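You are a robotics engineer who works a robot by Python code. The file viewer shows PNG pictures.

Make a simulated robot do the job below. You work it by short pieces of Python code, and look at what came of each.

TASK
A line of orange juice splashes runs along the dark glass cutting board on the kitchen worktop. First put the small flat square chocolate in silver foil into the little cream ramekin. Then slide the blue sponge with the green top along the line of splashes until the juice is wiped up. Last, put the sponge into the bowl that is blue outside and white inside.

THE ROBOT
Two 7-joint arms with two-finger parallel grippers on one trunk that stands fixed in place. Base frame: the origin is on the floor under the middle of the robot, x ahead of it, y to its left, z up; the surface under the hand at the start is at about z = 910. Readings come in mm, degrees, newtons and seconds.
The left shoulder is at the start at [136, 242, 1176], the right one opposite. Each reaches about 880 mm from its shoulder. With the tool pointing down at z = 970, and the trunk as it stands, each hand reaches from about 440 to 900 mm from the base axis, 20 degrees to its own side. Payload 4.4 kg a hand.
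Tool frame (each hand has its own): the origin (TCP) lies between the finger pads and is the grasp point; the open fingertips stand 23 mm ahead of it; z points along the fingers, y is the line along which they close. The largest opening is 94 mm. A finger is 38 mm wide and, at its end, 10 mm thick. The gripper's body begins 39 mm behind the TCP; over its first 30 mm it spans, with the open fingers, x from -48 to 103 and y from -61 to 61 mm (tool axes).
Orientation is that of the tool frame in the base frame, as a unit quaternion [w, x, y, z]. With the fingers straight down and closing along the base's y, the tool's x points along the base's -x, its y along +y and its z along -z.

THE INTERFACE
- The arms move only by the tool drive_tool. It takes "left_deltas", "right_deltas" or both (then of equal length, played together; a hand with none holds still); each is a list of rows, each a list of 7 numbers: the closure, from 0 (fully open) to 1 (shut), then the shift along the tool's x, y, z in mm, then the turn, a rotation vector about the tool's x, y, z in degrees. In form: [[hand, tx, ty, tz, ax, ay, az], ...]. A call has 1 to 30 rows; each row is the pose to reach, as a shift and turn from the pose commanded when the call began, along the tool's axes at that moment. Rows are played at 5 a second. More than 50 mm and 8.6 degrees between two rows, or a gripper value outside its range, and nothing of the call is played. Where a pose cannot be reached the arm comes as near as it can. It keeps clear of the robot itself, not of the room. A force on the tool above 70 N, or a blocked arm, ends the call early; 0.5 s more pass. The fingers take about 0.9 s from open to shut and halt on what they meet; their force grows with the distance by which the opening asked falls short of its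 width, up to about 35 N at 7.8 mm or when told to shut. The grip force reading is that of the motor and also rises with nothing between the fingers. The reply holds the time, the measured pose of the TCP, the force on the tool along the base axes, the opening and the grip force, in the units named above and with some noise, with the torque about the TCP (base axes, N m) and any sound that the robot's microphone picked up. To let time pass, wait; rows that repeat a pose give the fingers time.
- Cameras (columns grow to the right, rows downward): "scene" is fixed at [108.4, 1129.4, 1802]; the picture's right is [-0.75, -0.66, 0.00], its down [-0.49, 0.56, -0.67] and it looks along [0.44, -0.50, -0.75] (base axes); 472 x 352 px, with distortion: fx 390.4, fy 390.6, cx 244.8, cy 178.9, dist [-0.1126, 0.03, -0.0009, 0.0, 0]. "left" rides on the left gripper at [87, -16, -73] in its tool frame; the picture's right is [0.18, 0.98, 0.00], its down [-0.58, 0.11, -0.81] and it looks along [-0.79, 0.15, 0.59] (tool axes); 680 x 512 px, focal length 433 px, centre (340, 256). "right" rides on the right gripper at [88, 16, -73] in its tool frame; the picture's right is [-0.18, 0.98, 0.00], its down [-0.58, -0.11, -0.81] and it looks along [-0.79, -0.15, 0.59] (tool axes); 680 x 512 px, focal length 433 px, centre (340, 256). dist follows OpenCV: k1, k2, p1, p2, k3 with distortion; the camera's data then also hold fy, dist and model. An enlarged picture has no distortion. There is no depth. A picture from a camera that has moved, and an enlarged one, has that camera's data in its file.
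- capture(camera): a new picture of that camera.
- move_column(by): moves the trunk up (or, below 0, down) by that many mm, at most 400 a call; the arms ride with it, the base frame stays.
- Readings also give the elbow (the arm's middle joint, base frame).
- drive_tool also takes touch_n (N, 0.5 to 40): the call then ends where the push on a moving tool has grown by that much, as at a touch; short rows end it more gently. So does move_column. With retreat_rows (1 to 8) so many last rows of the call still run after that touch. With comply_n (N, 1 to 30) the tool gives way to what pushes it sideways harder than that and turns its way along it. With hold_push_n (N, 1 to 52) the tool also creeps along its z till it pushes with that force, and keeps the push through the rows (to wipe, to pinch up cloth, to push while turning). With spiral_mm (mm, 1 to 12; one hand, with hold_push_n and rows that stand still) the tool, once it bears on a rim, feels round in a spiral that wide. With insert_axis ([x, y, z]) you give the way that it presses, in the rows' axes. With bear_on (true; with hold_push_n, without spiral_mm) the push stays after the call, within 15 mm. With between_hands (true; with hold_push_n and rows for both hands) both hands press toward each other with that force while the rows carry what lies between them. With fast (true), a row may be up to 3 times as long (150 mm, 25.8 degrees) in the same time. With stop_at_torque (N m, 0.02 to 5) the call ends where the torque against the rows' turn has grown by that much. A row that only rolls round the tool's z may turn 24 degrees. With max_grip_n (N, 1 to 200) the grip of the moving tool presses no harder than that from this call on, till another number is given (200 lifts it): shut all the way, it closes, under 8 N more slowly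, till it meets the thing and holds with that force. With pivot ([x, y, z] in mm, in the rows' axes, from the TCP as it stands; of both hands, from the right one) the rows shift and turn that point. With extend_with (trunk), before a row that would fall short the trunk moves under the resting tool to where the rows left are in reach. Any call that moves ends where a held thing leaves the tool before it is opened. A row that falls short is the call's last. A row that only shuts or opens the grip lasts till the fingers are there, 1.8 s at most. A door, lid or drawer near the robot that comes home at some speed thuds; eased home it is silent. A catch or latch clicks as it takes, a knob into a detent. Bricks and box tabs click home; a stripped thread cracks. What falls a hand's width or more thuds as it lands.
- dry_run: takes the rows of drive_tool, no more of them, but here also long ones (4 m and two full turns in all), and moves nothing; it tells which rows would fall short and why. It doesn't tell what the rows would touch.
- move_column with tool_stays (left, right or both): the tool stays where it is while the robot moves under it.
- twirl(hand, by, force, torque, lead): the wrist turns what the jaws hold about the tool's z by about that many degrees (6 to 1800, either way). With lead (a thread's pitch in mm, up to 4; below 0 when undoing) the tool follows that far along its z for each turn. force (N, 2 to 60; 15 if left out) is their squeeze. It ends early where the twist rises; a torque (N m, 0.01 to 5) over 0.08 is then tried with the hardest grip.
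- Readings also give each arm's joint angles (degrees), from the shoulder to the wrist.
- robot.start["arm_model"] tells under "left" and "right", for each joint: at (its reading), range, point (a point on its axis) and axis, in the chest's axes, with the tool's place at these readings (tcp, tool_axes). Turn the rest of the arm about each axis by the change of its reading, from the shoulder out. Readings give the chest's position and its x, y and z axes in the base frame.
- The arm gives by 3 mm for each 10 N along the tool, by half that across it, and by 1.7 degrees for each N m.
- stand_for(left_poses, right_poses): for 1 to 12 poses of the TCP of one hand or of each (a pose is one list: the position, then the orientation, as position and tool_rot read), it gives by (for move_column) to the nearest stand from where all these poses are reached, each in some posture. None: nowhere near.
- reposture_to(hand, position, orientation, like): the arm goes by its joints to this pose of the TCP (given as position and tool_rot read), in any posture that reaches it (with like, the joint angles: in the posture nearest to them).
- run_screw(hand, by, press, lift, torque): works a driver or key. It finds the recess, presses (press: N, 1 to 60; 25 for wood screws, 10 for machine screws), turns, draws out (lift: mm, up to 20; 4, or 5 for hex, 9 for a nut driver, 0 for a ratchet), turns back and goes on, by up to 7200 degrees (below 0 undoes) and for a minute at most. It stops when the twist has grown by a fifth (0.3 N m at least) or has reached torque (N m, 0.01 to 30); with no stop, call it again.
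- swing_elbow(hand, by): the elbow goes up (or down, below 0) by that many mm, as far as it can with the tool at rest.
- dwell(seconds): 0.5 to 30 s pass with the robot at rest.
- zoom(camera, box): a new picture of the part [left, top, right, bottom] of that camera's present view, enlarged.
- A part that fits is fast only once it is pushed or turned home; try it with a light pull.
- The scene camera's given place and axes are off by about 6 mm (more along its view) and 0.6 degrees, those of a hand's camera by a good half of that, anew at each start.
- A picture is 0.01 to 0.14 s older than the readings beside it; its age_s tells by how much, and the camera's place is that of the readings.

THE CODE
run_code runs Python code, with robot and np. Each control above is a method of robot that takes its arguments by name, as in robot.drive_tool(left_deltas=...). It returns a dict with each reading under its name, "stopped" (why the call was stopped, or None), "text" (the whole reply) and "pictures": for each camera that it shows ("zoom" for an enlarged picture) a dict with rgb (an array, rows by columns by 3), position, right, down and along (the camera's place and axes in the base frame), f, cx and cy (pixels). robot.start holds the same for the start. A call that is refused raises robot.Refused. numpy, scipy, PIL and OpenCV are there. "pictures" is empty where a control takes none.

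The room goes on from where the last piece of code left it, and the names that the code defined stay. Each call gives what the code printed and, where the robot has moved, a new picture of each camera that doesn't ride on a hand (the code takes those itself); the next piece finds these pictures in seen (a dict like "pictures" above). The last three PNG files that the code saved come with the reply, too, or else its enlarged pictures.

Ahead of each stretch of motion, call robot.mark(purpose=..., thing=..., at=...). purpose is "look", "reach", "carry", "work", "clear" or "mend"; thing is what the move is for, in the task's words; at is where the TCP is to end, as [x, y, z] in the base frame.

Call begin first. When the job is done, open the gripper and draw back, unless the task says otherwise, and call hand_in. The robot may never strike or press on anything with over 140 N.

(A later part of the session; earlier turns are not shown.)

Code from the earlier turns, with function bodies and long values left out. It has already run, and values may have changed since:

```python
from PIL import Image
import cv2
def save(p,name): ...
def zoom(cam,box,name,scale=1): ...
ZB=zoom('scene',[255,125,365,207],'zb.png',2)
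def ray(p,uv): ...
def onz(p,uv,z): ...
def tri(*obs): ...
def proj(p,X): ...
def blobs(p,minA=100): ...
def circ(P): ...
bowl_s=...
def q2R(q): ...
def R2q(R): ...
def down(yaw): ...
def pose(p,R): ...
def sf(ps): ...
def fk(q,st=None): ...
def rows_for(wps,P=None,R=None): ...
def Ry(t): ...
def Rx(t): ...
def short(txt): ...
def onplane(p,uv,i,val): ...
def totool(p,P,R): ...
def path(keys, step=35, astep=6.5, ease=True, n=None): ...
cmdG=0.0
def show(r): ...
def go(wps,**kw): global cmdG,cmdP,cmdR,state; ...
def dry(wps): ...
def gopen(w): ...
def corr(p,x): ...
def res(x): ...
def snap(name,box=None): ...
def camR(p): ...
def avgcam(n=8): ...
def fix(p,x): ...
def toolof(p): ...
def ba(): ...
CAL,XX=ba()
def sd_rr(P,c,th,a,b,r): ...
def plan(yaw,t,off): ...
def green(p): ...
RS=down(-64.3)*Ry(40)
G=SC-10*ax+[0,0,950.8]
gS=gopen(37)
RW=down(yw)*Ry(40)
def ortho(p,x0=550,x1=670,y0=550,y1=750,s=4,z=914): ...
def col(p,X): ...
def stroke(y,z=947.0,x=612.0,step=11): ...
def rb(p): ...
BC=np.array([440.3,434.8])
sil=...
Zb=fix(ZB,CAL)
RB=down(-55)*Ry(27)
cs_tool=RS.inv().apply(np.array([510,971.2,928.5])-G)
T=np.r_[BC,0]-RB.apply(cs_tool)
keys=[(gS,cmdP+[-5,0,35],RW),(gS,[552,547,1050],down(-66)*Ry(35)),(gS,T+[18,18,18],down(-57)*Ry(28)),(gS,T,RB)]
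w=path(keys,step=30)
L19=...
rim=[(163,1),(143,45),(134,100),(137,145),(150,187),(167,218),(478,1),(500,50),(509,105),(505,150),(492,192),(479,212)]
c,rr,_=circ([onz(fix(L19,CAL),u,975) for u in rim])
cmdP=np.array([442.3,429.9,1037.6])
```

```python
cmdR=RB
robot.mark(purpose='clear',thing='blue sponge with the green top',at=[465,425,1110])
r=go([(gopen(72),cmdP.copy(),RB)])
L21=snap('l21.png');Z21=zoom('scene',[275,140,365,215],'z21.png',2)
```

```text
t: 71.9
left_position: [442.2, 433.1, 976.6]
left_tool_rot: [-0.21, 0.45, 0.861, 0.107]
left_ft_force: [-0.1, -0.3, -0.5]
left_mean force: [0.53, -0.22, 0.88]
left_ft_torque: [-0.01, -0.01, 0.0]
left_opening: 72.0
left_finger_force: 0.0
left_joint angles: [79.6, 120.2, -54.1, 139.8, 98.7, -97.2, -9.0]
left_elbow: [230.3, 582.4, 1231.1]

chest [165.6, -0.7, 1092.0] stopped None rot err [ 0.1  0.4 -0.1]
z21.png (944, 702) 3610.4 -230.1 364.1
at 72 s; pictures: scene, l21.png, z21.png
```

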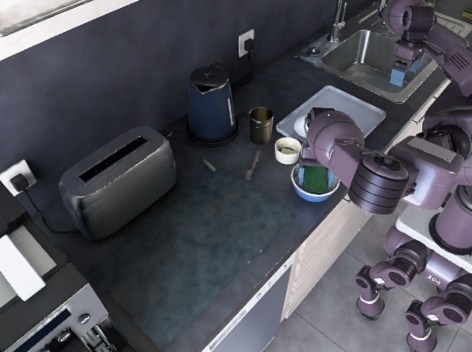

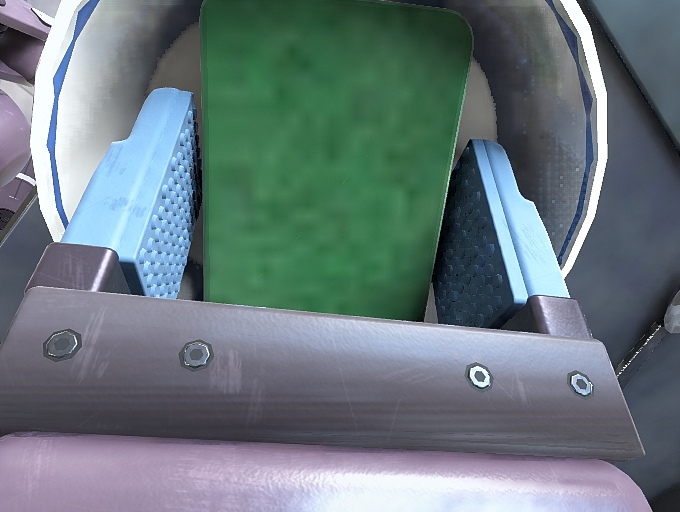

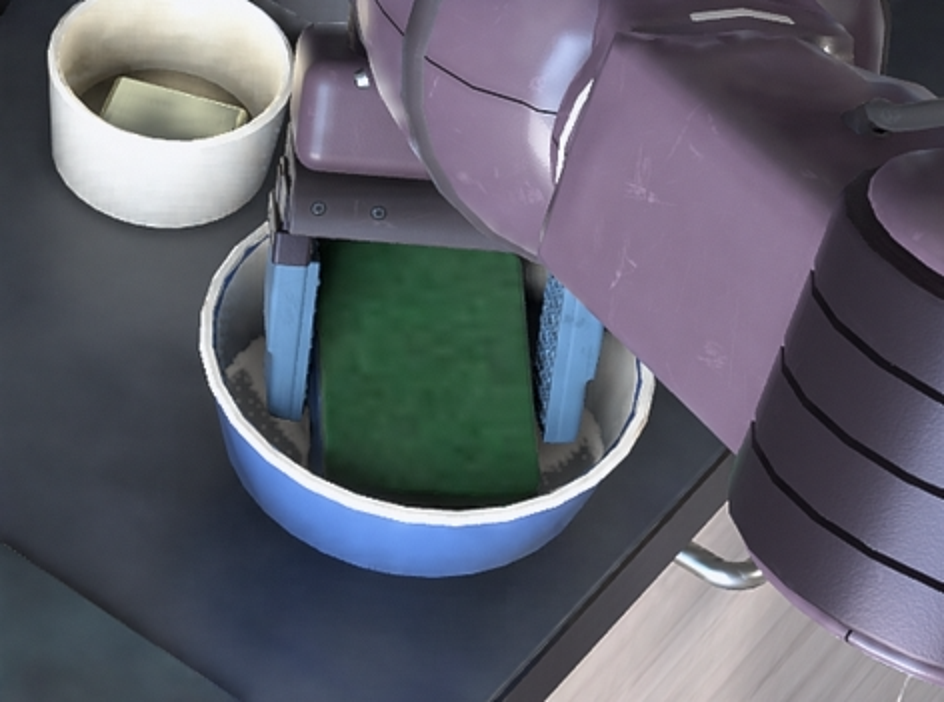

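```python
E=np.array([455,435,1125.])
robot.mark(purpose='clear',thing='bowl that is blue outside and white inside',at=[float(x) for x in E])
w=path([(cmdG,cmdP+[0,0,55],RB),(0,E,down(-55)*Ry(22))],step=26)
if 'every' in dry(w):
    r=go(w)
    L22=snap('l22.png');Z22=zoom('scene',[255,125,365,207],'z22.png',2);Z23=zoom('scene',[110,110,370,340],'z23.png',2)
```

```text
8 every row is in reach
t: 74.0
left_position: [455.1, 435.4, 1125.1]
left_tool_rot: [-0.172, 0.455, 0.87, 0.087]
left_ft_force: [-0.3, -0.3, 0.4]
left_ft_torque: [-0.03, 0.0, -0.04]
left_opening: 92.0
left_finger_force: 0.1
left_joint angles: [75.8, 130.1, -29.5, 128.7, 118.0, -106.2, -22.0]
left_elbow: [189.7, 560.3, 1286.6]

chest [165.5, -0.6, 1092.0] stopped None rot err [ 0.   0.4 -0.2]
z22.png (944, 702) 3303.2 -85.9 461.7
z23.png (944, 702) 1157.6 487.3 207.7
at 74 s; pictures: scene, l22.png, z22.png, z23.png
```

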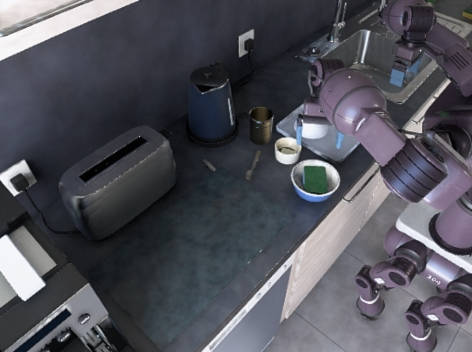

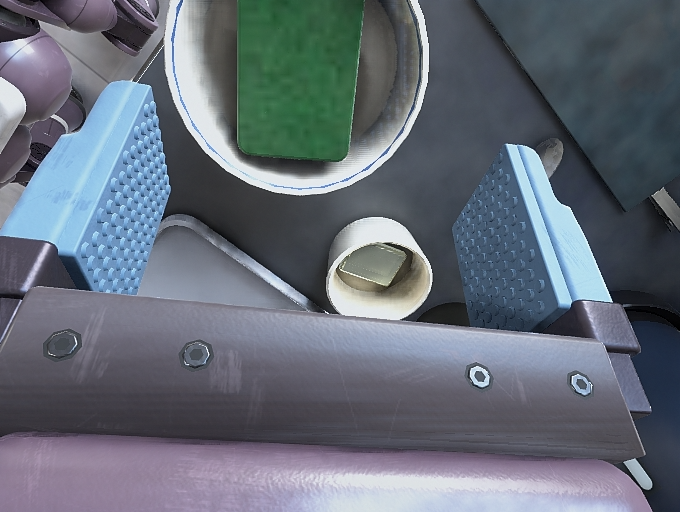

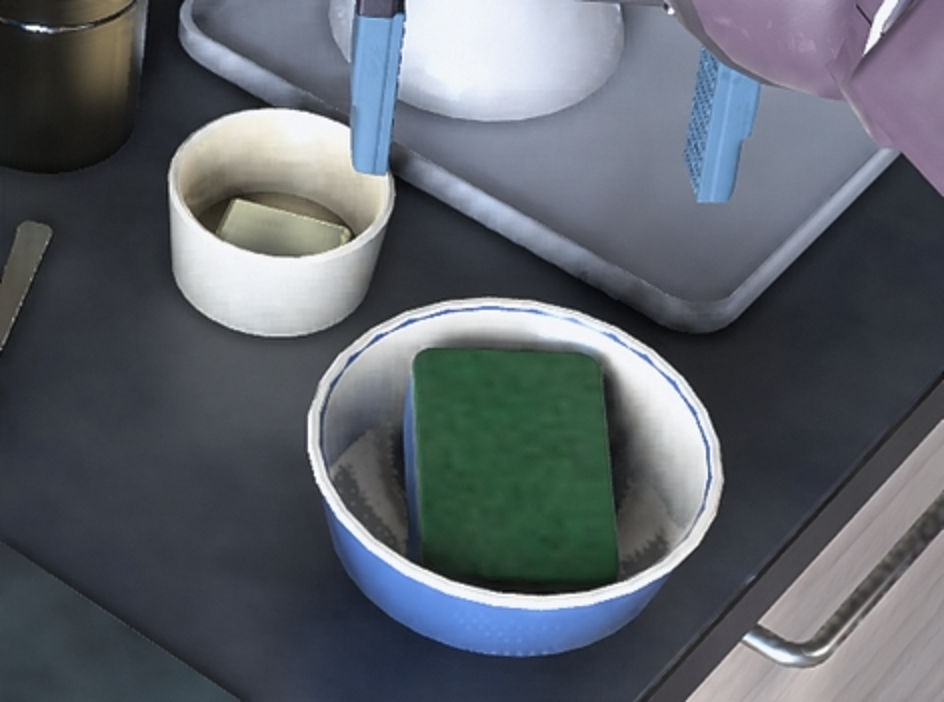

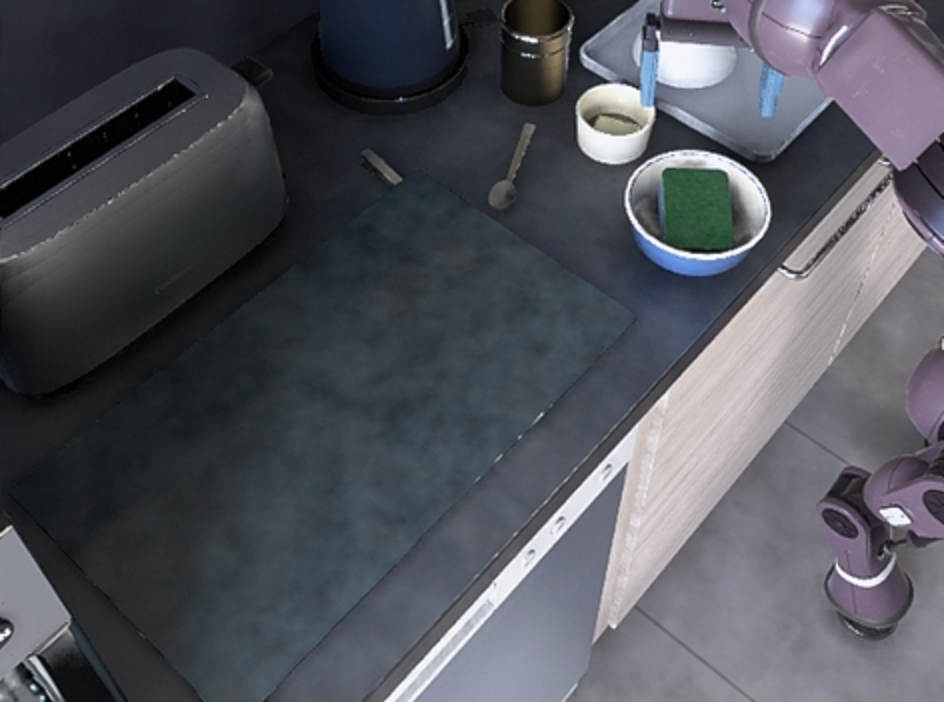

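Request:
hand_in()

```text
Handed in.
```

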